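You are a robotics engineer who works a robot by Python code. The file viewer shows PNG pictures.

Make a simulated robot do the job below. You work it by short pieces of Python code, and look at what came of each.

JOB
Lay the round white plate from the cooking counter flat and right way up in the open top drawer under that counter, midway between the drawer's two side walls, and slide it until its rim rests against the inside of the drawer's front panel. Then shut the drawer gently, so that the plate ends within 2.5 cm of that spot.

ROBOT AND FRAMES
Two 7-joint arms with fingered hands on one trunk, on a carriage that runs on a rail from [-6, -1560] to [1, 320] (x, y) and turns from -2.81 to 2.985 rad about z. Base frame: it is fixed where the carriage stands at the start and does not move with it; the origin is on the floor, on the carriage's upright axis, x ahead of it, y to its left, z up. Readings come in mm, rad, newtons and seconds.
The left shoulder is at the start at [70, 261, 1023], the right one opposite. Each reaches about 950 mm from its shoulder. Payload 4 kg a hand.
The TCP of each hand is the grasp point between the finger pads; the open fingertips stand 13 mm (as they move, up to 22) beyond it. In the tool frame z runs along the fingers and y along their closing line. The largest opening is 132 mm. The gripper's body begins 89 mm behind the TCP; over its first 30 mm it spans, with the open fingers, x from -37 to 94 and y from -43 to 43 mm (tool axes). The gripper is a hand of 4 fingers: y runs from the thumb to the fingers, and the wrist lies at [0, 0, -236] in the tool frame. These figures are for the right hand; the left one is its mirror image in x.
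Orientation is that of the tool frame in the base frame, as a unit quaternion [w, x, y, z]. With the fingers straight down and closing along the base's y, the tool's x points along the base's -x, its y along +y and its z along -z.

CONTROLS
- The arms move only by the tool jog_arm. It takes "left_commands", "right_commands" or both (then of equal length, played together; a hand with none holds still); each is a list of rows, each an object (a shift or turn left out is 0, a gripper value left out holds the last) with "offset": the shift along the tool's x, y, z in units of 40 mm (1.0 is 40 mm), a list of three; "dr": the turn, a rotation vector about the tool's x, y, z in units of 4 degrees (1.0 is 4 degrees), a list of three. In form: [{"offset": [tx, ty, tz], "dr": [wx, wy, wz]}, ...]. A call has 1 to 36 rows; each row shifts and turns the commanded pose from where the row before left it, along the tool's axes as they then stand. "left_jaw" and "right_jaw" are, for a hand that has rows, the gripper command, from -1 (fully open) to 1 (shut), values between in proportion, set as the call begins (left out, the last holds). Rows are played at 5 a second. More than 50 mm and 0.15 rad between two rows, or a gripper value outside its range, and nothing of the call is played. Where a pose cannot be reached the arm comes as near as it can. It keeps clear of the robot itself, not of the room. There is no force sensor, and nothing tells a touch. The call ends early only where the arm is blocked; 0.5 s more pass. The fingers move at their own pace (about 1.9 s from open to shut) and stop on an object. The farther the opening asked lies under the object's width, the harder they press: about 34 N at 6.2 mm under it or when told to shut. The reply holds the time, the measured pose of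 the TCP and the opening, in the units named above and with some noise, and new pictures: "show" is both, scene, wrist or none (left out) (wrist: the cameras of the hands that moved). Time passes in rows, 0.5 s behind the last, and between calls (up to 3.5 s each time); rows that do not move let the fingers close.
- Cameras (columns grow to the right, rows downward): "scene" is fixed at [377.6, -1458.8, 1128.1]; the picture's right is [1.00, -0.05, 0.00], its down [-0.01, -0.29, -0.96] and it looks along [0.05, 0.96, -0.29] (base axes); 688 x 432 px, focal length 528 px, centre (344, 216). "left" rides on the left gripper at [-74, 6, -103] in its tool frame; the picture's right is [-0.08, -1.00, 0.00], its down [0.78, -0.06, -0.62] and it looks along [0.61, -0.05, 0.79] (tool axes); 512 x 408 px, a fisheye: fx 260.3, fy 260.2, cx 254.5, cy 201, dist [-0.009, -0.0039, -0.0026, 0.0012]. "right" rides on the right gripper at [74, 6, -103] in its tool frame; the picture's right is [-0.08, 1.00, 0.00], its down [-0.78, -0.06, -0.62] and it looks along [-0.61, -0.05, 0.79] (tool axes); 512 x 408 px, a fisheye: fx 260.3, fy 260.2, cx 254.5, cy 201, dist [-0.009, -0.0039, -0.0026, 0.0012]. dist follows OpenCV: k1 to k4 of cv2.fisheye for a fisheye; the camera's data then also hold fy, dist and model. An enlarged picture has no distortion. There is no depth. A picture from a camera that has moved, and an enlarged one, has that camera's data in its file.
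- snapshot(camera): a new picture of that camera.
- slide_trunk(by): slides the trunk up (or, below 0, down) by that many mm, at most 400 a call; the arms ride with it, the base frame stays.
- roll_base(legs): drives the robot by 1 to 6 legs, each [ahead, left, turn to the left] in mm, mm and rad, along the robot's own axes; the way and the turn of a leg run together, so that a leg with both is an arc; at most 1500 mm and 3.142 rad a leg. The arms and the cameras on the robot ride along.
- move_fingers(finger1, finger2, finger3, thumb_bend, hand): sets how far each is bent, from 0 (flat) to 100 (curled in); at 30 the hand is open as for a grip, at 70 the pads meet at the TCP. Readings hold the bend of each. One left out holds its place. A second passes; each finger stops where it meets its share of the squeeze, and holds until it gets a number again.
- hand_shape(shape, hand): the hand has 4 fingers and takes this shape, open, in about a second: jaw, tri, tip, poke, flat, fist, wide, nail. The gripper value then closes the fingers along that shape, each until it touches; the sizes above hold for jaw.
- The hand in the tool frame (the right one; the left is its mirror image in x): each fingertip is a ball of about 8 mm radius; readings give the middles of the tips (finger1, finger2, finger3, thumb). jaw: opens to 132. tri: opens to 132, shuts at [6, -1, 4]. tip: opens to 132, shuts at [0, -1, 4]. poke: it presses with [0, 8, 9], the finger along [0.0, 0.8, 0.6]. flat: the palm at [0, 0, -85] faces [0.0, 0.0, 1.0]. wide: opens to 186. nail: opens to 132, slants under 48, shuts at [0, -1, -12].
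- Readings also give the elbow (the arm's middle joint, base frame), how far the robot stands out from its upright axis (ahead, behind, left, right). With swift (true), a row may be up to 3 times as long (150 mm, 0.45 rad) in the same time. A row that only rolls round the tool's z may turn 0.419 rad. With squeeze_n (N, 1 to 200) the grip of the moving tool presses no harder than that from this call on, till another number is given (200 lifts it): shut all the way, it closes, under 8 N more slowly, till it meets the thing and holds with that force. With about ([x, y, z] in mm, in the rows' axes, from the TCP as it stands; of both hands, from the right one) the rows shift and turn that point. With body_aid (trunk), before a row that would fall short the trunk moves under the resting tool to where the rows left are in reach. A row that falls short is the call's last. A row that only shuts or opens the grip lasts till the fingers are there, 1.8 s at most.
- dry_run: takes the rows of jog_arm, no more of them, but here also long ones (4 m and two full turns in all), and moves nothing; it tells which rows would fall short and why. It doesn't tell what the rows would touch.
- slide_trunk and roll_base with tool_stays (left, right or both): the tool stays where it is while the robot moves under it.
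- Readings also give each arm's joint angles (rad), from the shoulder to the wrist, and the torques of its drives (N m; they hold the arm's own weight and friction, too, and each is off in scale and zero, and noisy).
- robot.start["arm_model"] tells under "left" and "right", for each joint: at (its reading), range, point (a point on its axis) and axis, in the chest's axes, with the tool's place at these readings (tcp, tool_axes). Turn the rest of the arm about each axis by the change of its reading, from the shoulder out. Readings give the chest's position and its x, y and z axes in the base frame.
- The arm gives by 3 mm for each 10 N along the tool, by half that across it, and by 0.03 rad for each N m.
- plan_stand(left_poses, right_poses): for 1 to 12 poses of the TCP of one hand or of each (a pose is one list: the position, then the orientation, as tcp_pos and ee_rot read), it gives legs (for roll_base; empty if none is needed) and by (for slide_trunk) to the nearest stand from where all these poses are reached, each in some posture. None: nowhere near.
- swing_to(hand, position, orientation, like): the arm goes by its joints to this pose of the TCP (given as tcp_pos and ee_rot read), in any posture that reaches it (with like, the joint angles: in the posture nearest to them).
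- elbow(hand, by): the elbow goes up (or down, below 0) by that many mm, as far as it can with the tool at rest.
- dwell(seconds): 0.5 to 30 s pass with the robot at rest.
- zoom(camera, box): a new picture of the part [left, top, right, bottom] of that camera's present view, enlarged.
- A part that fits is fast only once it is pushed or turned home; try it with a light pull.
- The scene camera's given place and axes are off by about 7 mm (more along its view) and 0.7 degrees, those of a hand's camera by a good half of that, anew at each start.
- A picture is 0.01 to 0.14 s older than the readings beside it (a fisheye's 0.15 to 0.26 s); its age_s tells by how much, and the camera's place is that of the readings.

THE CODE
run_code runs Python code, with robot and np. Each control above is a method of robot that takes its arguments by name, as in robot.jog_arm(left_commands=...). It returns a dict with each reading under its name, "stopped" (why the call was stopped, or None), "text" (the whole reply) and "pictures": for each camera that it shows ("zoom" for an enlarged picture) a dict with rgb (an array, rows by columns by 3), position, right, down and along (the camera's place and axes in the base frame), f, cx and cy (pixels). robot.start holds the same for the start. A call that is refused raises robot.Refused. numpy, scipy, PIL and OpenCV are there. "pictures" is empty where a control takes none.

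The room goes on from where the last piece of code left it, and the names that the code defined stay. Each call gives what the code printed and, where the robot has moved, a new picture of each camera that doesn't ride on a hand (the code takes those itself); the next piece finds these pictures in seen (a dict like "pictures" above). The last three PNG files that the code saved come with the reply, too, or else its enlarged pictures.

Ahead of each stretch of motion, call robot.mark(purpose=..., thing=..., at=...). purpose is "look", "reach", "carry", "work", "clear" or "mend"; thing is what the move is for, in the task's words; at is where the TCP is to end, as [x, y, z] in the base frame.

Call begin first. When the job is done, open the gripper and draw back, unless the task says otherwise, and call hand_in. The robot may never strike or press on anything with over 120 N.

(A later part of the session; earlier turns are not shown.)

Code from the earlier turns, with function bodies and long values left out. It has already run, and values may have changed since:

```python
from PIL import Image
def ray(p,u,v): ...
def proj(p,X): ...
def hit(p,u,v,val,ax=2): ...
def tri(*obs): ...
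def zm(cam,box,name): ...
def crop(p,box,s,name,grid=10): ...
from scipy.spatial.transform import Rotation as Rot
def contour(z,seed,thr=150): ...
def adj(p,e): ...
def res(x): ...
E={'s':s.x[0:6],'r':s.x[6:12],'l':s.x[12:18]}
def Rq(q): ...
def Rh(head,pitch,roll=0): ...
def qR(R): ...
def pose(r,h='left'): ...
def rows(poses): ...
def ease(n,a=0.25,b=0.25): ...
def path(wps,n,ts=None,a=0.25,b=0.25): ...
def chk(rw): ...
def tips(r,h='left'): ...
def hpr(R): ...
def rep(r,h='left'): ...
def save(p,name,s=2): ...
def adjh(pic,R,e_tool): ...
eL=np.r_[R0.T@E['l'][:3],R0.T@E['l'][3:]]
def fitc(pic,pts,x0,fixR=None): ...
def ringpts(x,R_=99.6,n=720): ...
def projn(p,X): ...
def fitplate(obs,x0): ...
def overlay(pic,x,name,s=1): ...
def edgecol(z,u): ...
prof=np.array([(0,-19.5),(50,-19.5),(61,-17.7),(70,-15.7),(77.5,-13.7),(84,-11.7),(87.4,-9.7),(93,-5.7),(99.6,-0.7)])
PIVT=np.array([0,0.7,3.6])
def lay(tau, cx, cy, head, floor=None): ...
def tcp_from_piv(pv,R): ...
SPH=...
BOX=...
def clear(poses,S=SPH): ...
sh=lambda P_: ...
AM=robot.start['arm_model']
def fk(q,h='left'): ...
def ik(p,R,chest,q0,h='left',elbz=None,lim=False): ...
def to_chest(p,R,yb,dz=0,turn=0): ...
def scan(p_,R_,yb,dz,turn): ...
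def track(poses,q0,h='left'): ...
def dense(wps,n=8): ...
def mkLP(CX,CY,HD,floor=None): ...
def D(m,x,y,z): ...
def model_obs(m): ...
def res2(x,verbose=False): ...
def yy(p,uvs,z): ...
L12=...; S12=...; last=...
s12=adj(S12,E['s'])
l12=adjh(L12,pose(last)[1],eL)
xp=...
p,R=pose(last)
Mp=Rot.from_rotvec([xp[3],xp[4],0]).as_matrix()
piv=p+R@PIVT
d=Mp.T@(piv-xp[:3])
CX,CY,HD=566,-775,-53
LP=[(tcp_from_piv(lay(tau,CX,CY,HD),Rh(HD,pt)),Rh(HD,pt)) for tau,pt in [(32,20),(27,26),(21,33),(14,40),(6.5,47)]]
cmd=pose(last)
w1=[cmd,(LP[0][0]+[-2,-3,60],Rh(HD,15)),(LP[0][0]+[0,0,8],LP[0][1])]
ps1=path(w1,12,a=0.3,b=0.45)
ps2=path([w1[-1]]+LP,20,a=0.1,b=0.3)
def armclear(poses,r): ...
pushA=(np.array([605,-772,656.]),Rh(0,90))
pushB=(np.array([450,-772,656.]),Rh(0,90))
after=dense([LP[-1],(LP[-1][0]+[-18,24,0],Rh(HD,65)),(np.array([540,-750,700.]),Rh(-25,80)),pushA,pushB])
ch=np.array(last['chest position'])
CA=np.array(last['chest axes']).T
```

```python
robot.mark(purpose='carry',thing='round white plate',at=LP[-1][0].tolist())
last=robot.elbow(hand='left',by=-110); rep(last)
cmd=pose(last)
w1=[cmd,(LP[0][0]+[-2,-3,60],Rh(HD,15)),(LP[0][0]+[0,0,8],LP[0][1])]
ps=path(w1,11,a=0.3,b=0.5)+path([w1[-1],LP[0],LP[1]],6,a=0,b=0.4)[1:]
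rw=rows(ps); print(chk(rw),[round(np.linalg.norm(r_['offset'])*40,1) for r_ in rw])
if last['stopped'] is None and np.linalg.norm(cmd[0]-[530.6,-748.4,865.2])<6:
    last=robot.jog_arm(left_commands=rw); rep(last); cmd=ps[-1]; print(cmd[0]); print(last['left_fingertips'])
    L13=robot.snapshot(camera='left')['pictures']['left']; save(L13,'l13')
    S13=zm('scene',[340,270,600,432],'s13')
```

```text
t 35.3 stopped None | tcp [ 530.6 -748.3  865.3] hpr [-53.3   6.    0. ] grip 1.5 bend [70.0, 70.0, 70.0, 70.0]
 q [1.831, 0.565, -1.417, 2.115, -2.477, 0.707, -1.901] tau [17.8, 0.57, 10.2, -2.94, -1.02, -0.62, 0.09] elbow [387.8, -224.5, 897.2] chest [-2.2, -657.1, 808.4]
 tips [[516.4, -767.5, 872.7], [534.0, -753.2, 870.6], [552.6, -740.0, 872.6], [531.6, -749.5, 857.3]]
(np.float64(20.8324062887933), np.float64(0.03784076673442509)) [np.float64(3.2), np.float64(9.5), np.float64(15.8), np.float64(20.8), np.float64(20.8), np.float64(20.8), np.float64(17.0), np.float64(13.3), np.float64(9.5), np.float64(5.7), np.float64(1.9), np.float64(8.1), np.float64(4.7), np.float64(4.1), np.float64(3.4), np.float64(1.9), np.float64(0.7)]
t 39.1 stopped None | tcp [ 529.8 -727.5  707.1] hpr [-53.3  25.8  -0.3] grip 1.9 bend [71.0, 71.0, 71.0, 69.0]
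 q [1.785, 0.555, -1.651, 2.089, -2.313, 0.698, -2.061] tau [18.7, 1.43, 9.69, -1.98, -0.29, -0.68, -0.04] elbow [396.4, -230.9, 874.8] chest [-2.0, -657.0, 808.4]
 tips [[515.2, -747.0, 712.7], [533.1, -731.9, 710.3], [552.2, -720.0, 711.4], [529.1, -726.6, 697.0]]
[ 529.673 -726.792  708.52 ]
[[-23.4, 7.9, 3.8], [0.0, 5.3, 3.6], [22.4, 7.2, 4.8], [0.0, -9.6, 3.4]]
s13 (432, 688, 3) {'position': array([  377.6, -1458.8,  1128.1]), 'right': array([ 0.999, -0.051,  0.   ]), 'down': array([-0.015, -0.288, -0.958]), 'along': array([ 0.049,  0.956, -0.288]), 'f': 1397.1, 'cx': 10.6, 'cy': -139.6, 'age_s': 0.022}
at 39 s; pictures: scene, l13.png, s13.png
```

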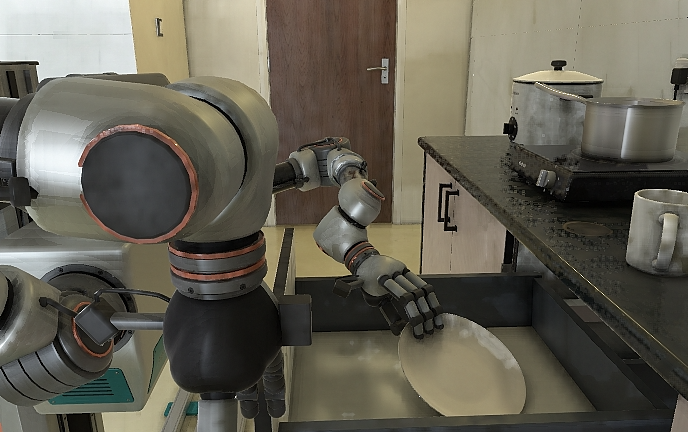

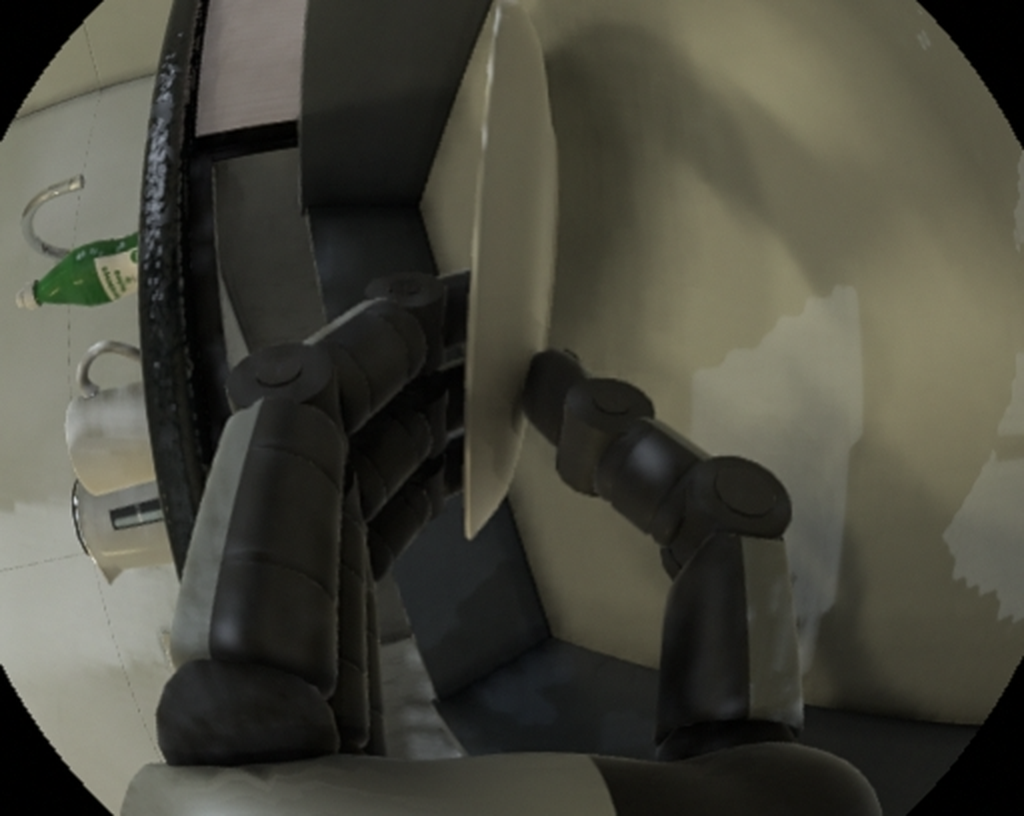

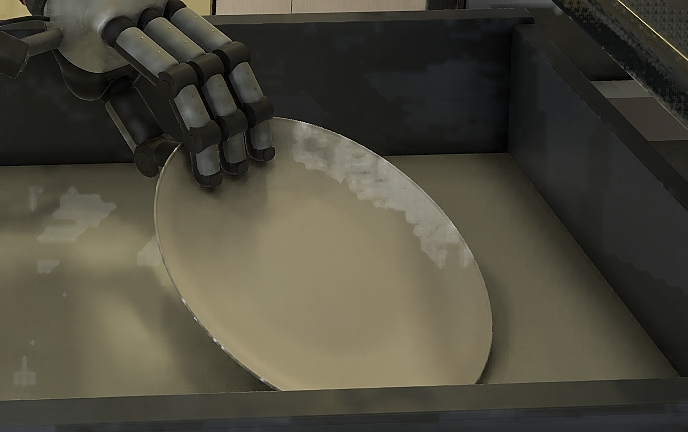

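```python
s13=adj(S13,E['s']); l13=adjh(L13,pose(last)[1],eL)
xp=fitplate([(s13,[(154,210),(160,255),(182,300),(220,348),(270,386),(480,380),(492,335),(487,290),(462,238),(420,188),(370,150),(320,127),(280,118),(165,165)],1),(l13,np.array([(498,8),(490,70),(480,160),(471,260),(467,350),(465,440),(466,520),(469,538)])/2,1.5)],[574,-787,680,0.37,0.28])
overlay(s13,xp,'o1'); overlay(l13,xp,'o2',2)
p,R=pose(last); Mp=Rot.from_rotvec([xp[3],xp[4],0]).as_matrix()
piv=p+R@PIVT; d=Mp.T@(piv-xp[:3]); print('pivot in plate',d,np.hypot(*d[:2]),'tilt',np.degrees(np.linalg.norm(xp[3:])),np.degrees(np.arctan2(-xp[3],xp[4])),'lowest rim',ringpts(xp)[:,2].min())
```

```text
plate [ 573.8 -790.9  681.7] tilt about x,y (deg) [20.3 15.7] rms 0.91
pivot in plate [-43.944  63.222  -9.857] 76.99380942966194 tilt 25.679392251988965 -52.295984428207305 lowest rim 638.5677325748317
at 39 s; pictures: o1.png, o2.png
```

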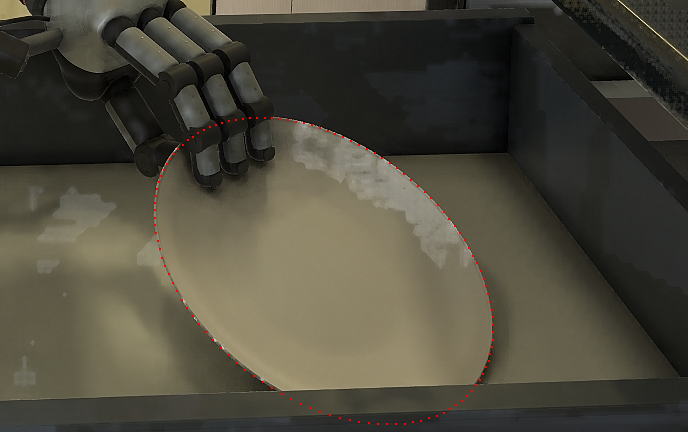

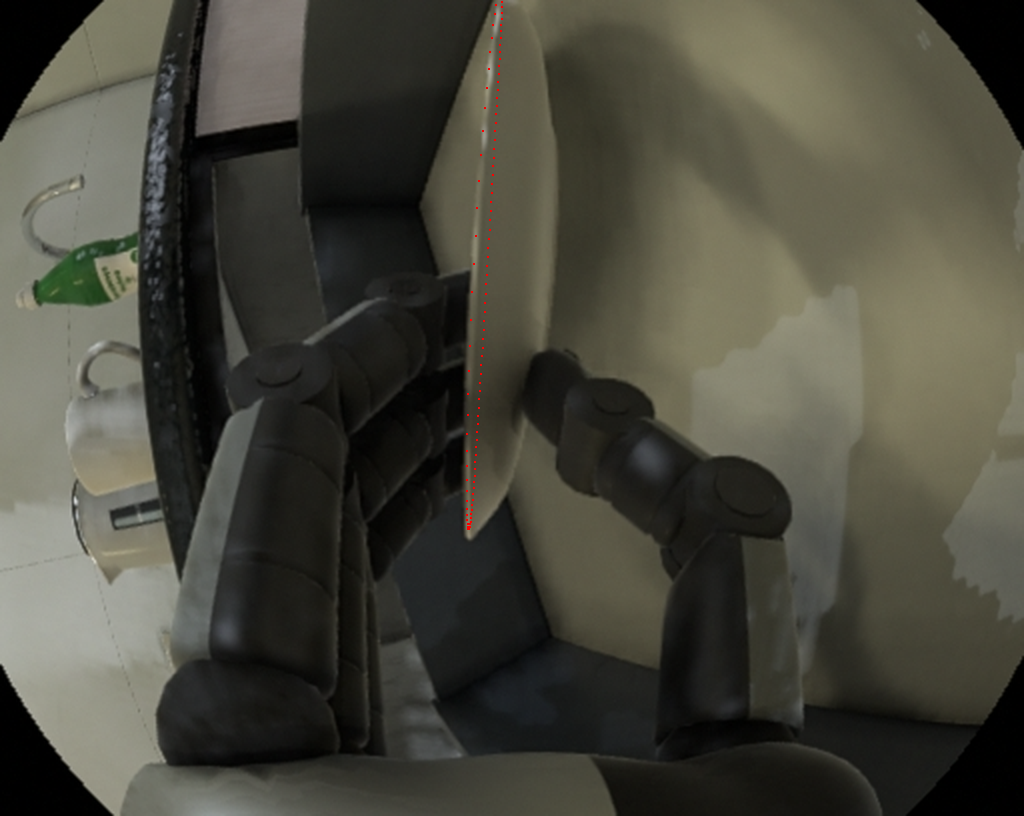

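```python
end=(LP[-1][0]+[0,0,-2.5],LP[-1][1])
ps=path([cmd,LP[2],LP[3],end],12,a=0.25,b=0.4); rw=rows(ps); print(chk(rw))
last=robot.jog_arm(left_commands=rw,squeeze_n=14); rep(last); cmd=ps[-1]; print(cmd[0]); print(last['left_fingertips'])
L14=robot.snapshot(camera='left')['pictures']['left']; save(L14,'l14')
S14=zm('scene',[340,270,600,432],'s14')
```

```text
(np.float64(7.054794505567958), np.float64(0.04522601249383777))
t 41.8 stopped None | tcp [ 517.8 -715.4  659.3] hpr [-53.2  47.1  -0.1] grip 1.3 bend [72.0, 72.0, 72.0, 69.0]
 q [1.915, 0.45, -1.82, 1.929, -1.805, 0.754, -2.386] tau [18.02, -0.62, 8.21, -2.14, 0.47, -0.42, 0.07] elbow [404.4, -263.9, 915.1] chest [-3.2, -655.8, 807.1]
 tips [[503.1, -734.1, 660.7], [521.0, -719.3, 659.1], [539.3, -706.6, 660.6], [513.6, -710.7, 646.8]]
[ 519.756 -713.633  656.827]
[[-23.0, 5.4, 3.1], [0.2, 3.6, 3.6], [22.5, 5.2, 3.0], [-0.5, -13.1, 4.9]]
s14 (432, 688, 3) {'position': array([  377.6, -1458.8,  1128.1]), 'right': array([ 0.999, -0.051,  0.   ]), 'down': array([-0.015, -0.288, -0.958]), 'along': array([ 0.049,  0.956, -0.288]), 'f': 1397.1, 'cx': 10.6, 'cy': -139.6, 'age_s': 0.039}
at 42 s; pictures: scene, l14.png, s14.png
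```

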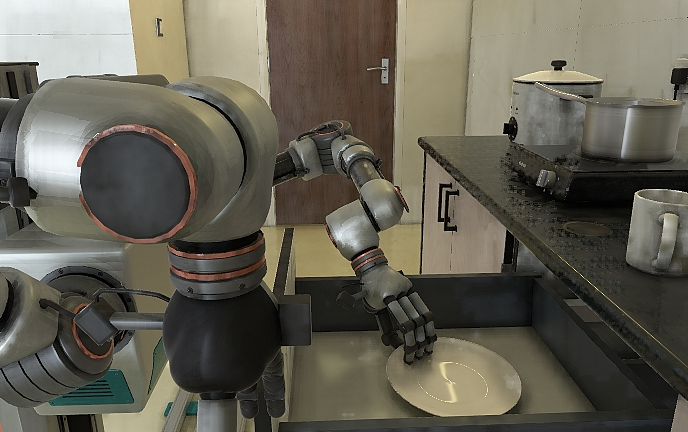

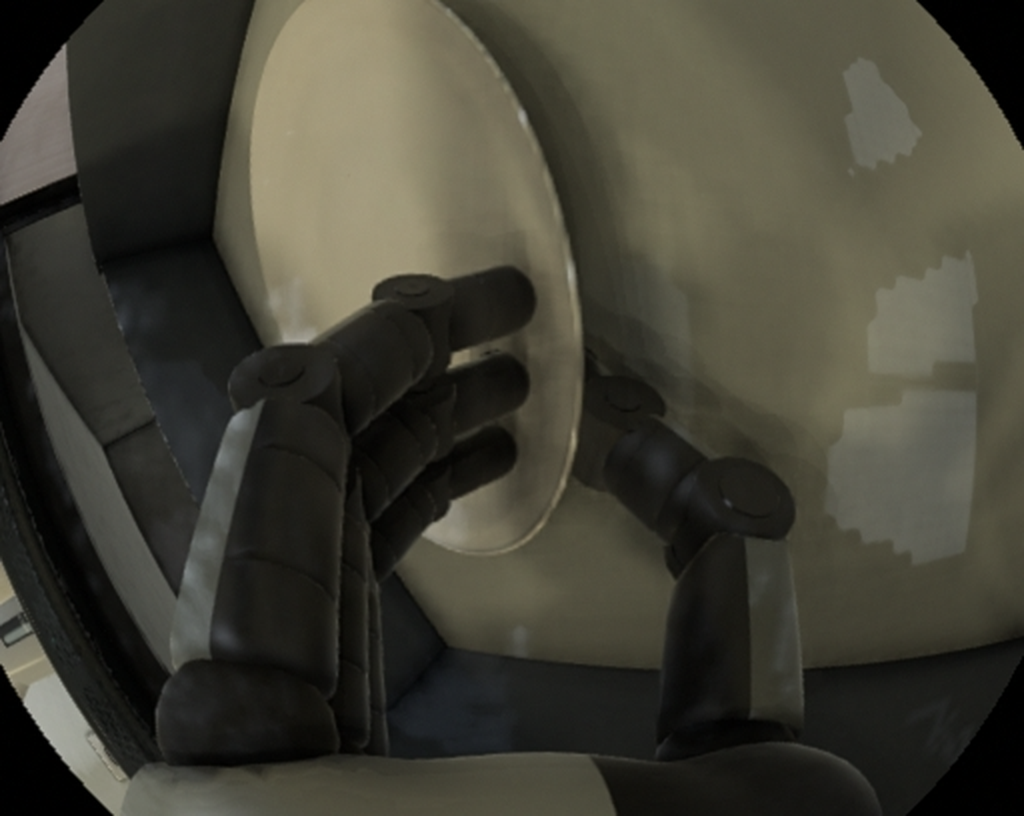

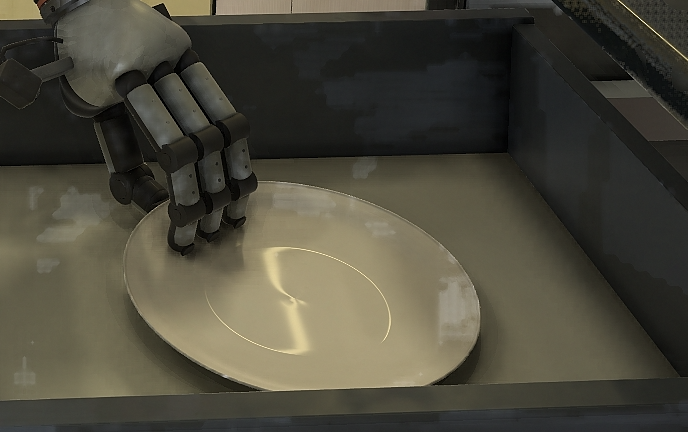

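```python
TT=np.array([0,-12,4.5])
u=np.array([np.cos(np.radians(HD)),np.sin(np.radians(HD)),0])
t0=cmd[0]+cmd[1]@TT
ps=[]
for e in ease(9,0.3,0.3):
    R_=Rh(HD,47+16*e); ps.append((t0-u*34*e+[0,0,2.0*min(1,3*e)]-R_@TT,R_))
ps[0]=cmd
print(t0,clear(ps))
robot.mark(purpose='clear',thing='round white plate',at=ps[-1][0].tolist())
last=robot.move_fingers(finger1=30,finger2=26,finger3=30,hand='left'); rep(last)
last=robot.jog_arm(left_commands=rows(ps)); rep(last); cmd=ps[-1]; print(cmd[0]); print(last['left_fingertips'])
L15=robot.snapshot(camera='left')['pictures']['left']; save(L15,'l15')
S15=zm('scene',[340,270,600,432],'s15')
```

```text
[ 516.322 -709.075  645.352] {'farwall': (19.6, (0, 0, -112)), 'nearwall': (228.1, (-78, 6, -103)), 'front': (55.4, (0, 0, -236)), 'counter': (186.2, (0, 0, -112)), 'floor': (5.2, (0, -8, 3)), 'back': (230.5, (0, -8, 3))}
t 43.1 stopped None | tcp [ 517.7 -715.3  659.3] hpr [-53.3  47.1  -0.4] grip 34.3 bend [56.0, 56.0, 55.0, 70.0]
 q [1.915, 0.45, -1.82, 1.929, -1.799, 0.756, -2.388] tau [18.42, -0.65, 9.18, -1.5, 0.49, -0.6, -0.06] elbow [404.4, -263.9, 915.1] chest [-3.2, -655.8, 807.1]
 tips [[516.9, -751.8, 673.7], [535.4, -738.7, 671.7], [553.4, -724.2, 672.6], [513.5, -710.6, 646.8]]
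t 45.3 stopped None | tcp [ 499.6 -688.7  656.8] hpr [-53.6  63.   -0.5] grip 74.3 bend [30.0, 26.0, 30.0, 69.0]
 q [1.962, 0.407, -1.843, 1.84, -1.482, 0.958, -2.613] tau [17.88, -1.28, 7.94, -2.73, 0.74, -0.33, 0.16] elbow [401.1, -276.9, 934.8] chest [-2.8, -656.7, 808.5]
 tips [[521.9, -756.8, 684.5], [543.0, -745.7, 689.3], [558.9, -729.3, 686.1], [493.5, -681.5, 646.5]]
[ 501.065 -688.828  656.81 ]
[[-23.1, 73.0, 6.2], [0.4, 78.6, 3.6], [22.9, 74.0, 4.7], [-0.5, -13.1, 4.9]]
s15 (432, 688, 3) {'position': array([  377.6, -1458.8,  1128.1]), 'right': array([ 0.999, -0.051,  0.   ]), 'down': array([-0.015, -0.288, -0.958]), 'along': array([ 0.049,  0.956, -0.288]), 'f': 1397.1, 'cx': 10.6, 'cy': -139.6, 'age_s': 0.04}
at 45 s; pictures: scene, l15.png, s15.png
```

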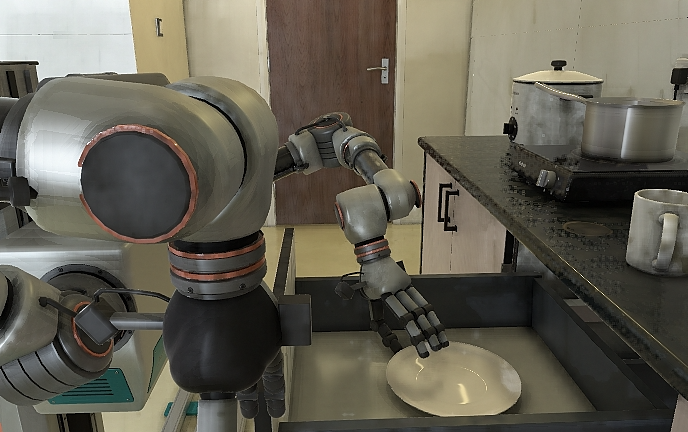

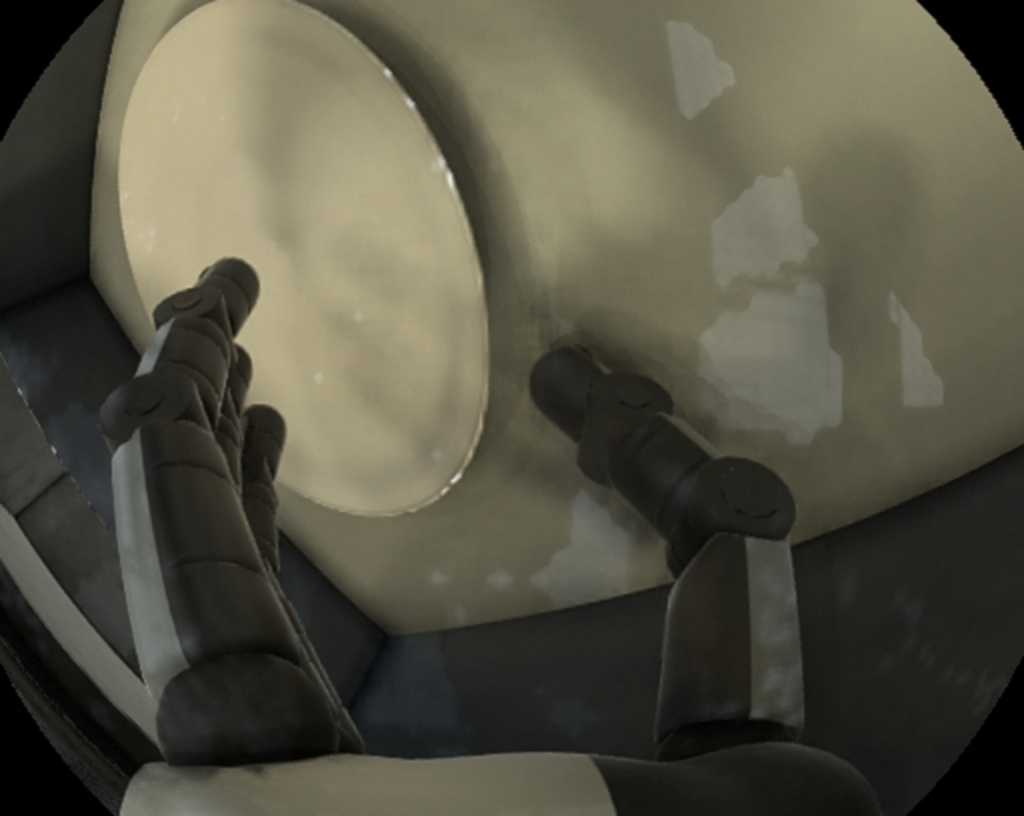

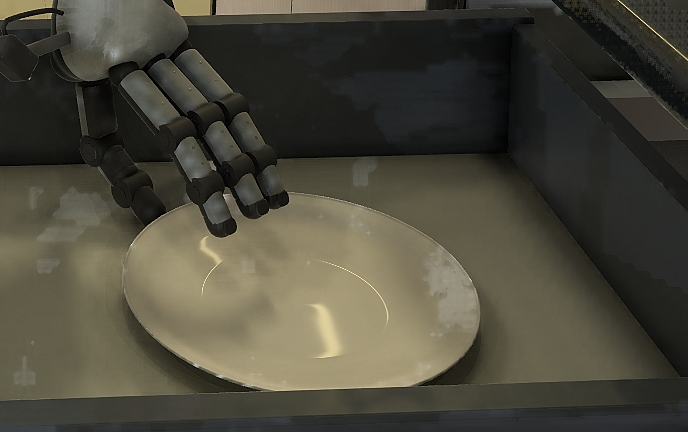

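```python
s15=adj(S15,E['s']); l15=adjh(L15,pose(last)[1],eL)
xp=fitplate([(s15,[(123,272),(128,303),(150,334),(190,363),(245,385),(420,384),(455,363),(476,337),(480,312),(468,275),(435,241),(390,216),(340,200),(295,193),(135,238)],1),(l15,np.array([(119,170),(128,105),(160,45),(205,5),(300,5),(350,35),(410,100),(450,175),(478,260),(489,340),(486,410),(468,465),(435,500),(380,516),(320,505),(128,265)])/2,1.5)],[566,-776,654,0,0])
overlay(s15,xp,'o1'); overlay(l15,xp,'o2',2)
for z in [630,634,638]:
    print(z,'far',yy(l15,np.array([(390,636),(520,617),(670,583),(800,544),(1010,451)])/2,z),'near',yy(l15,np.array([(90,275),(97,140),(118,10)])/2,z))
```

```text
plate [ 565.  -774.4  653.6] tilt about x,y (deg) [0.2 0.1] rms 1.02
630 far [(768.5, -596.2), (619.3, -594.1), (530.4, -593.0), (477.9, -591.8), (405.0, -591.4)] near [(766.2, -952.5), (634.0, -952.1), (547.8, -957.2)]
634 far [(756.7, -599.7), (612.5, -597.7), (526.6, -596.6), (475.9, -595.5), (405.5, -595.0)] near [(754.5, -944.1), (626.7, -943.6), (543.4, -948.6)]
638 far [(745.0, -603.2), (605.8, -601.2), (522.9, -600.2), (473.9, -599.1), (405.9, -598.7)] near [(742.8, -935.6), (619.5, -935.2), (539.1, -940.0)]
at 45 s; pictures: o1.png, o2.png
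```

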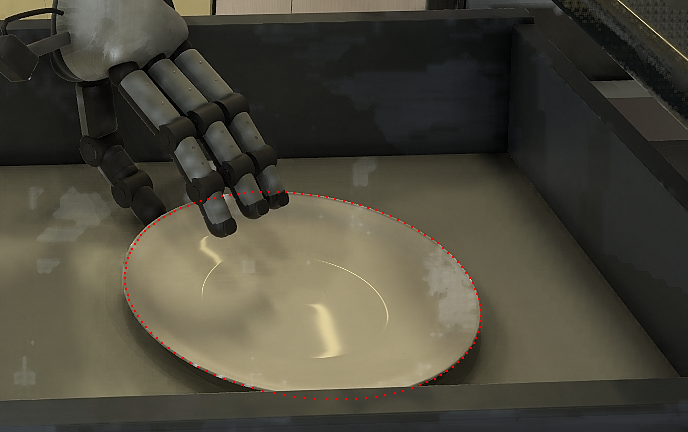

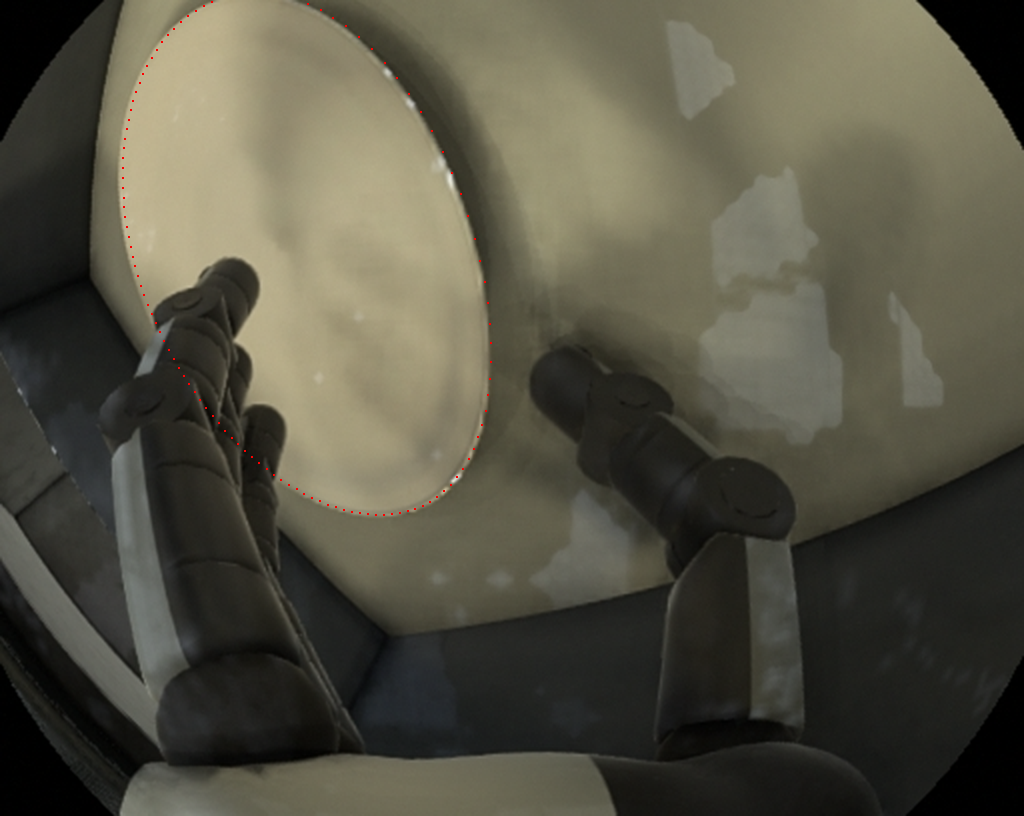

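```python
R95=Rh(0,95); FT=np.array([0,73.5,5.3])
A_=(np.array([679,-773,651.])-R95@FT,R95); B_=(np.array([523.5,-771,651.])-R95@FT,R95)
w=[cmd,(np.array([505,-694,686.]),Rh(-49,66)),(np.array([565,-748,697.]),Rh(-18,86)),(A_[0]+[-2,1,22],Rh(-1,94.5)),A_]
psA=path(w,17,a=0.2,b=0.3); psB=path([A_,B_],20,a=0.25,b=0.45)
SF=[((x_,74,5),8.5) for x_ in (-23,0,23)]+[((x_,70,-17),10) for x_ in (-23,23)]+[((0,-13,5),10)]
def plateclear(poses,c):
    best=999
    for p_,R_ in poses:
        for cc,r_ in SF:
            X=p_+R_@np.array(cc,float); rr=np.hypot(*(X[:2]-c[:2]))
            pr=np.c_[np.linspace(0,99.6,60),np.interp(np.linspace(0,99.6,60),prof[:,0],prof[:,1]+np.array([4.5,4.5,4,4,4,4,3.5,3,1]))+c[2]]
            best=min(best,np.hypot(pr[:,0]-rr,pr[:,1]-X[2]).min()-r_)
    return best
print(chk(rows(psA)),chk(rows(psB)),clear(psA+psB,SPH+SF))
print([round(plateclear([a_],xp),1) for a_ in psA])
print(armclear(psA+psB,last))
print(robot.dry_run(left_commands=rows(psA+[B_]))['text'])
```

```text
(np.float64(15.275743132965623), np.float64(0.08974369012096653)) (np.float64(11.962527784959036), np.float64(0.0)) {'farwall': (20.3, (0, 0, -112)), 'nearwall': (90.1, (-78, 6, -103)), 'front': (68.8, (-78, 6, -103)), 'counter': (29.7, (0, 0, -205)), 'floor': (2.5, (0, -13, 5)), 'back': (70.0, (23, 74, 5))}
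[np.float64(8.1), np.float64(6.1), np.float64(8.2), np.float64(14.9), np.float64(16.8), np.float64(21.2), np.float64(27.7), np.float64(35.0), np.float64(39.6), np.float64(41.9), np.float64(38.0), np.float64(31.2), np.float64(25.1), np.float64(19.7), np.float64(15.8), np.float64(9.3), np.float64(6.3), np.float64(6.6)]
({'farwall': 89.6, 'nearwall': 202.8, 'front': 80.1, 'counter': 34.1, 'floor': 185.5, 'back': 164.5}, array([ 1.97, -0.04, -1.87,  1.34, -1.02,  1.4 , -1.87]), array([ 415., -446.,  944.]))
every row is in reach
left fingertips at the last pose, as now bent (base frame): [[522.0, -795.0, 651.0], [529.0, -772.0, 653.0], [523.0, -749.0, 652.0], [437.0, -771.0, 660.0]]
at 45 s; pictures: scene
```

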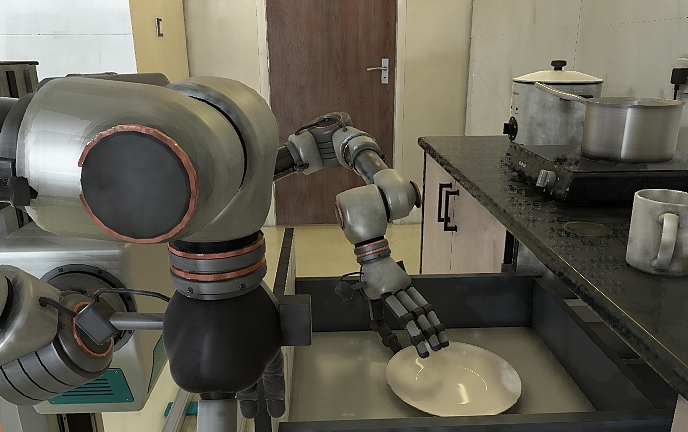

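```python
Sw=zm('scene',[310,150,450,280],'sw'); sw=adj(Sw,E['s'])
ch=np.array(last['chest position']); CA=np.array(last['chest axes']).T
def wristframe(qq):
    a_,b_,pts=fk(qq); m=AM['left']; Rr=np.eye(3)
    for i in range(5):
        ax=np.array(m['axis'][i]); Rr=Rr@Rot.from_rotvec(ax/np.linalg.norm(ax)*(qq[i]-m['at'][i])).as_matrix()
    return pts[5]@CA.T+ch, CA@Rr@np.array(m['axis'][5]), pts@CA.T+ch
W,ax6,pts=wristframe(np.array(last['left_joint angles'])); print(W,ax6)
g=Sw['rgb'].copy()
e1=np.cross(ax6,[0,0,1]); e1/=np.linalg.norm(e1); e2=np.cross(ax6,e1)
for s_,r_,col in [(85,32,[255,0,0]),(45,42,[0,255,0]),(-45,42,[0,255,255])]:
    X=np.array([W+ax6*s_+r_*(np.cos(a)*e1+np.sin(a)*e2) for a in np.linspace(0,6.28,50)])
    for u_,v_ in projn(sw,X).round().astype(int):
        if 0<=v_<430 and 0<=u_<686: g[v_:v_+2,u_:u_+2]=col
Image.fromarray(g).save('sw.png')
pp=[(CA.T@(p_-ch)+[0,0,1022],CA.T@R_) for p_,R_ in psA]
qq=track(pp,last['left_joint angles'])[-1][0]; print(wristframe(qq)[:2])
```

```text
sw (432, 688, 3) {'position': array([  377.6, -1458.8,  1128.1]), 'right': array([ 0.999, -0.051,  0.   ]), 'down': array([-0.015, -0.288, -0.958]), 'along': array([ 0.049,  0.956, -0.288]), 'f': 1754.5, 'cx': 224.4, 'cy': 219.3, 'age_s': 0.04}
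[ 435.957 -603.141  867.224] [0.961 0.158 0.226]
(array([ 626.854, -773.018,  898.181]), array([ 0.693,  0.718, -0.061]))
at 45 s; pictures: sw.png
```

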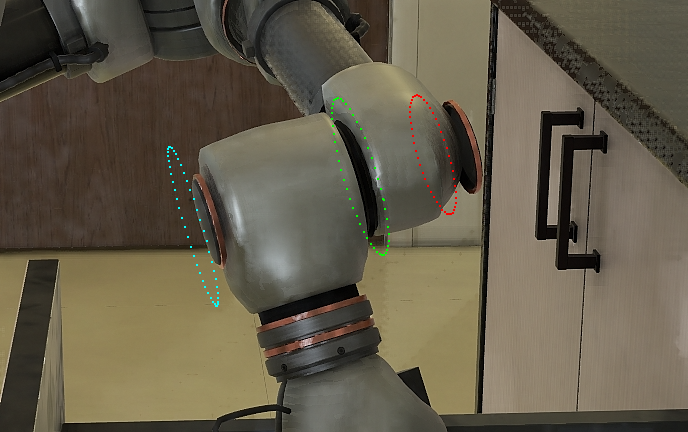

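```python
R92=Rh(0,92)
A_=(np.array([679,-773,652.5])-R92@FT,R92); B_=(np.array([523.5,-771,651.])-R95@FT,R95)
w=[cmd,(np.array([505,-694,686.]),Rh(-49,66)),(np.array([565,-748,697.]),Rh(-18,85)),(A_[0]+[-1,1,22],Rh(-1,91.5)),A_]
psA=path(w,17,a=0.2,b=0.3)
print([round(plateclear([a_],xp),1) for a_ in psA])
robot.mark(purpose='reach',thing='round white plate',at=A_[0].tolist())
last=robot.jog_arm(left_commands=rows(psA)); rep(last); cmd=A_; print(cmd[0]); print(last['left_fingertips'])
L16=robot.snapshot(camera='left')['pictures']['left']; save(L16,'l16')
S16=zm('scene',[340,270,600,432],'s16')
```

```text
[np.float64(8.1), np.float64(6.1), np.float64(8.0), np.float64(14.8), np.float64(16.7), np.float64(20.8), np.float64(27.3), np.float64(34.4), np.float64(39.2), np.float64(41.6), np.float64(39.6), np.float64(33.2), np.float64(27.1), np.float64(21.9), np.float64(17.6), np.float64(10.3), np.float64(6.5), np.float64(6.4)]
t 49.0 stopped None | tcp [ 605.1 -774.1  659.8] hpr [ 179.8   87.9 -179.8] grip 75.0 bend [30.0, 26.0, 30.0, 69.0]
 q [1.841, -0.206, -1.936, 0.672, -1.052, 1.553, -2.32] tau [22.78, 2.23, 5.39, -3.43, 0.81, -0.06, 0.06] elbow [416.0, -504.2, 893.8] chest [-2.8, -656.7, 808.5]
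 tips [[678.7, -797.8, 652.6], [683.5, -774.1, 653.3], [679.0, -751.6, 652.4], [591.8, -774.5, 655.4]]
[ 605.73  -773.     660.362]
[[-23.3, 73.9, 4.5], [0.4, 78.6, 3.6], [22.9, 74.0, 4.7], [-0.5, -13.1, 4.9]]
s16 (432, 688, 3) {'position': array([  377.6, -1458.8,  1128.1]), 'right': array([ 0.999, -0.051,  0.   ]), 'down': array([-0.015, -0.288, -0.958]), 'along': array([ 0.049,  0.956, -0.288]), 'f': 1397.1, 'cx': 10.6, 'cy': -139.6, 'age_s': 0.041}
at 49 s; pictures: scene, l16.png, s16.png
```

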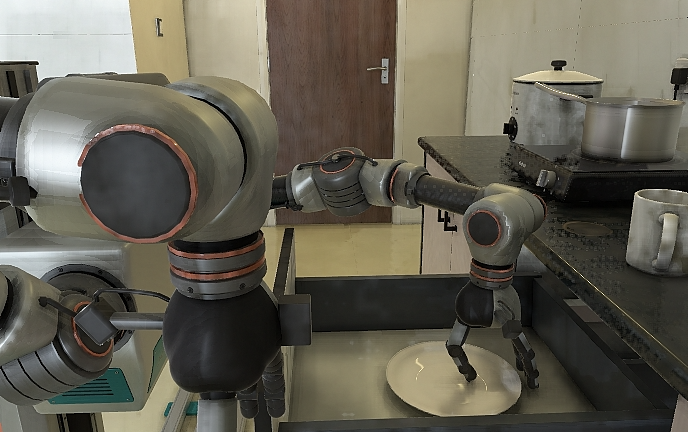

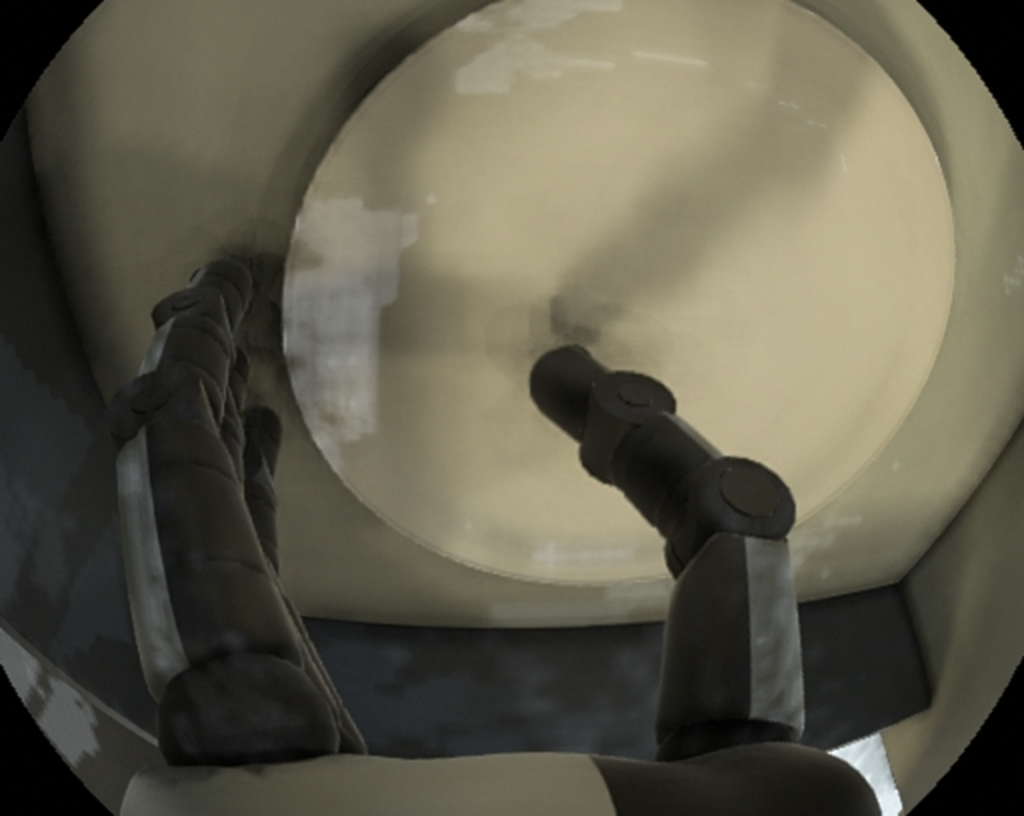

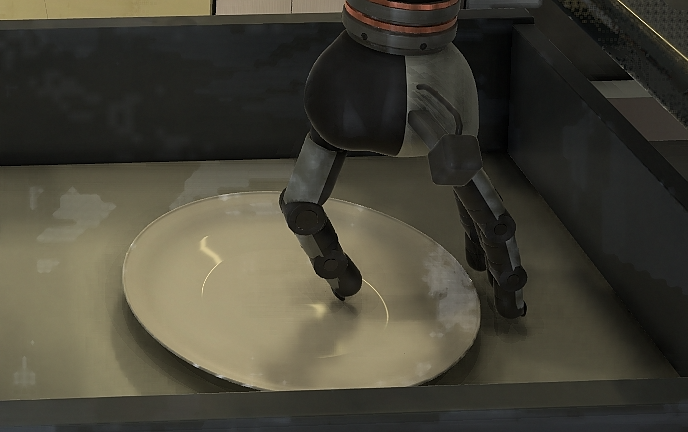

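```python
B_=(np.array([525,-769,651.])-R95@FT,R95)
mid=(np.array([600,-770.5,651.])-Rh(0,94)@FT,Rh(0,94))
psB=path([A_,(A_[0]+[-10,0,-0.5],R92),mid,B_],22,a=0.3,b=0.5)
print([round(np.linalg.norm(r_['offset'])*40,1) for r_ in rows(psB)])
robot.mark(purpose='work',thing='round white plate',at=B_[0].tolist())
last=robot.jog_arm(left_commands=rows(psB)); rep(last); cmd=B_; print(cmd[0]); print(last['left_fingertips'])
L17=robot.snapshot(camera='left')['pictures']['left']; save(L17,'l17')
S17=zm('scene',[270,310,460,432],'s17')
L17z=zm('left',[430,60,512,200],'l17z')
```

```text
[np.float64(0.9), np.float64(2.6), np.float64(4.4), np.float64(6.2), np.float64(7.9), np.float64(9.7), np.float64(11.5), np.float64(11.6), np.float64(11.6), np.float64(11.6), np.float64(11.6), np.float64(11.1), np.float64(10.0), np.float64(9.0), np.float64(7.9), np.float64(6.9), np.float64(5.8), np.float64(4.8), np.float64(3.7), np.float64(2.6), np.float64(1.6), np.float64(0.5)]
t 53.9 stopped None | tcp [ 450.3 -769.6  663.1] hpr [-175.7   84.7 -175.5] grip 76.4 bend [29.0, 26.0, 29.0, 69.0]
 q [1.972, -0.038, -1.876, 1.347, -1.007, 1.395, -1.878] tau [18.21, 2.87, 7.9, -3.66, 1.12, 0.15, -0.05] elbow [413.8, -446.5, 942.6] chest [-3.6, -656.8, 808.6]
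 tips [[525.4, -791.9, 652.6], [527.3, -769.9, 652.9], [524.6, -747.3, 650.9], [436.8, -770.1, 659.4]]
[ 452.242 -769.     662.686]
[[-21.9, 75.8, 3.7], [0.1, 77.6, 3.1], [22.7, 75.0, 5.2], [-0.5, -13.1, 4.9]]
s17 (432, 688, 3) {'position': array([  377.6, -1458.8,  1128.1]), 'right': array([ 0.999, -0.051,  0.   ]), 'down': array([-0.015, -0.288, -0.958]), 'along': array([ 0.049,  0.956, -0.288]), 'f': 1869.5, 'cx': 269.6, 'cy': -332.9, 'age_s': 0.025}
l17z (512, 512, 3) {'position': array([ 464.8, -844.5,  765.3]), 'right': array([-0.993, -0.072,  0.092]), 'down': array([-0.   ,  0.789,  0.614]), 'along': array([-0.117,  0.61 , -0.784]), 'f': 239.3, 'cx': -1.3, 'cy': 512.9, 'age_s': 0.248}
at 54 s; pictures: scene, l17.png, s17.png, l17z.png
```

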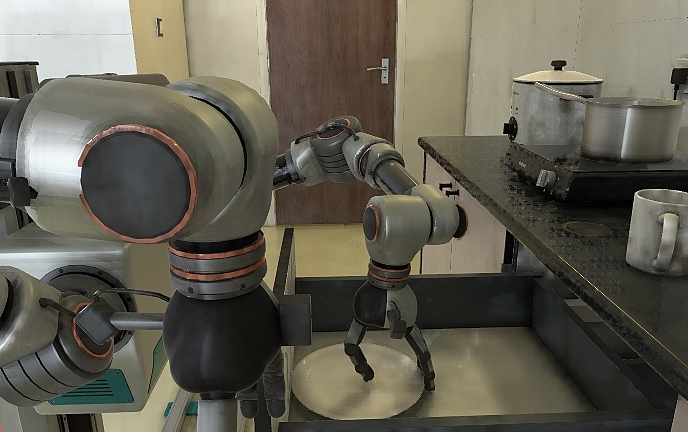

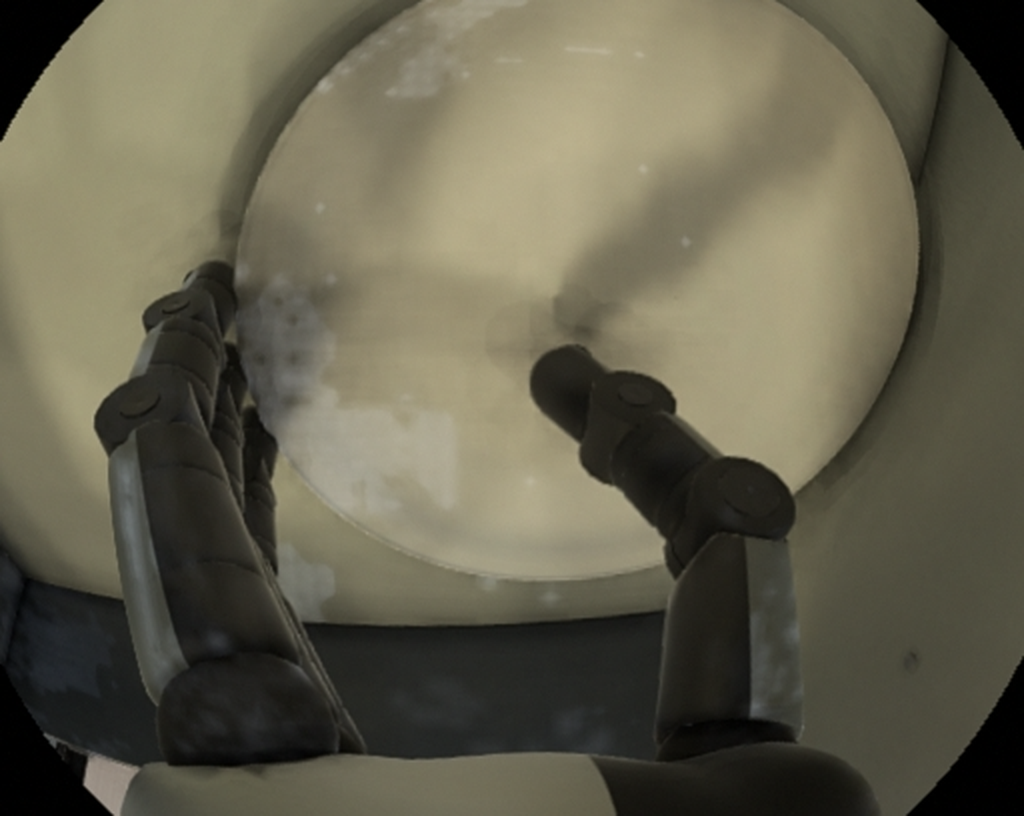

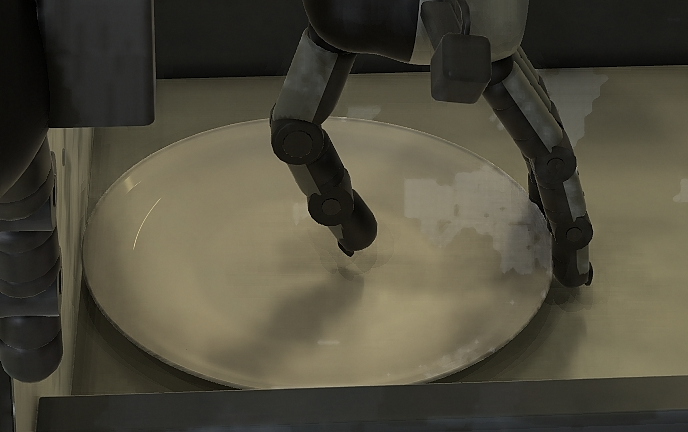

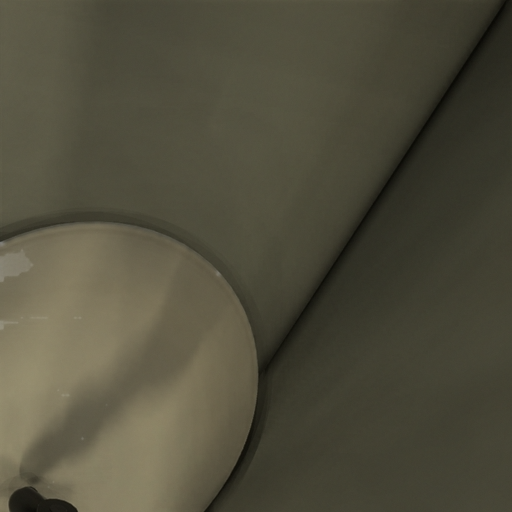

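```python
S18=zm('scene',[280,345,320,405],'s18'); Image.fromarray((255*(S18['rgb']/255.)**0.6).astype(np.uint8)).save('s18.png')
s17=adj(S17,E['s']); l17=adjh(L17,pose(last)[1],eL); l17z=adjh(L17z,pose(last)[1],eL)
xp=fitplate([(s17,[(83,250),(88,285),(115,327),(160,360),(220,382),(430,381),(490,355),(535,313),(552,270),(520,186),(470,150),(410,127),(370,120),(260,121),(190,137),(130,171),(95,212)],1),(l17,np.array([(236,280),(246,205),(280,135),(340,60),(410,8),(790,8),(850,60),(895,140),(917,220),(916,280),(900,350),(860,425),(810,482),(640,570),(540,580),(450,568),(370,533),(300,475)])/2,1.5)],[420,-771,654,0,0])
overlay(s17,xp,'o1')
print('front floor line L',yy(l17z,[(506,2),(400,165),(268,368)],634),'scene',yy(s17,[(93,130),(88,190),(80,310),(73,390)],634))
print('rim min x',ringpts(xp)[:,0].min(), yy(s17,[(83,250)],xp[2]), yy(l17,np.array([(917,220),(918,250),(916,280),(910,315)])/2,xp[2]))
print('far wall floor L',yy(l17,np.array([(310,623),(500,624),(660,612)])/2,634))
```

```text
s18 (432, 688, 3) {'position': array([  377.6, -1458.8,  1128.1]), 'right': array([ 0.999, -0.051,  0.   ]), 'down': array([-0.015, -0.288, -0.958]), 'along': array([ 0.049,  0.956, -0.288]), 'f': 3801.3, 'cx': 660.8, 'cy': -928.8, 'age_s': 0.025}
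plate [ 420.1 -773.5  655. ] tilt about x,y (deg) [0.3 0.2] rms 1.4
front floor line L [(312.4, -927.2), (312.3, -899.5), (312.1, -837.1)] scene [(318.5, -645.3), (318.5, -697.7), (319.3, -787.2), (319.1, -837.7)]
rim min x 320.45529776477434 [(320.8, -775.3)] [(332.9, -826.4), (327.6, -817.3), (323.1, -807.4), (318.8, -794.8)]
far wall floor L [(542.4, -593.1), (440.1, -593.9), (349.1, -591.4)]
at 54 s; pictures: s18.png, o1.png
```

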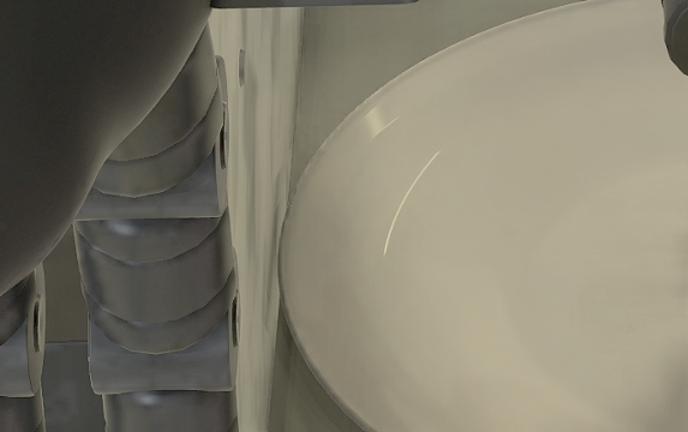

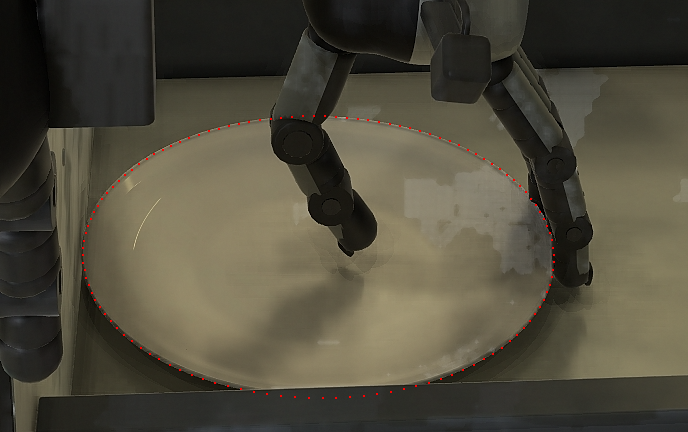

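```python
tgt=(cmd[0]+[-3.2,0.5,0],R95)
robot.mark(purpose='work',thing='round white plate',at=tgt[0].tolist())
last=robot.jog_arm(left_commands=rows(path([cmd,tgt],3,a=0.2,b=0.4))); rep(last); cmd=tgt; print(cmd[0]); print(last['left_fingertips'])
S19=zm('scene',[280,345,320,405],'s19'); 
Image.fromarray(np.vstack([(255*(z['rgb'][150:400,150:500]/255.)**0.6).astype(np.uint8) for z in (S18,S19)])).resize((1050,1500),Image.BICUBIC).save('s19.png')
for z in (S18,S19):
    g=z['rgb'].astype(float).mean(2)
    print([int(260+np.argmin(g[v-3:v+4,260:300].mean(0))) for v in (255,262,270)],[int(280+np.argmin(g[v-8:v+8,280:320].mean(0))) for v in (30,60,100)], [round(float(a),1) for a in g[255:270,272:290].mean(0)])
L19=robot.snapshot(camera='left')['pictures']['left']; save(L19,'l19')
```

```text
t 55.0 stopped None | tcp [ 449.6 -768.6  663.2] hpr [-175.7   84.7 -175.5] grip 74.7 bend [30.0, 24.0, 31.0, 69.0]
 q [1.974, -0.035, -1.874, 1.358, -1.011, 1.389, -1.871] tau [18.47, 2.76, 7.75, -2.76, 1.66, 0.36, 0.11] elbow [417.2, -444.5, 947.1] chest [-3.5, -656.8, 808.6]
 tips [[521.2, -792.2, 650.7], [530.1, -768.2, 653.8], [521.5, -745.6, 651.8], [436.1, -769.1, 659.5]]
[ 449.042 -768.5    662.686]
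[[-23.2, 72.5, 6.0], [0.8, 81.0, 2.0], [23.4, 72.5, 4.6], [-0.5, -13.1, 4.9]]
s19 (432, 688, 3) {'position': array([  377.6, -1458.8,  1128.1]), 'right': array([ 0.999, -0.051,  0.   ]), 'down': array([-0.015, -0.288, -0.958]), 'along': array([ 0.049,  0.956, -0.288]), 'f': 3801.3, 'cx': 660.8, 'cy': -928.8, 'age_s': 0.025}
[279, 279, 279] [304, 301, 296] [55.2, 60.7, 64.8, 61.8, 73.0, 57.9, 36.2, 33.2, 44.3, 51.2, 61.8, 64.5, 62.9, 62.1, 63.2, 66.1, 67.8, 70.8]
[268, 268, 268] [298, 296, 291] [56.6, 56.8, 56.7, 58.1, 59.7, 62.6, 65.0, 66.4, 67.2, 69.0, 70.6, 73.5, 74.6, 74.8, 75.1, 75.3, 76.9, 77.0]
at 55 s; pictures: scene, s19.png, l19.png
```

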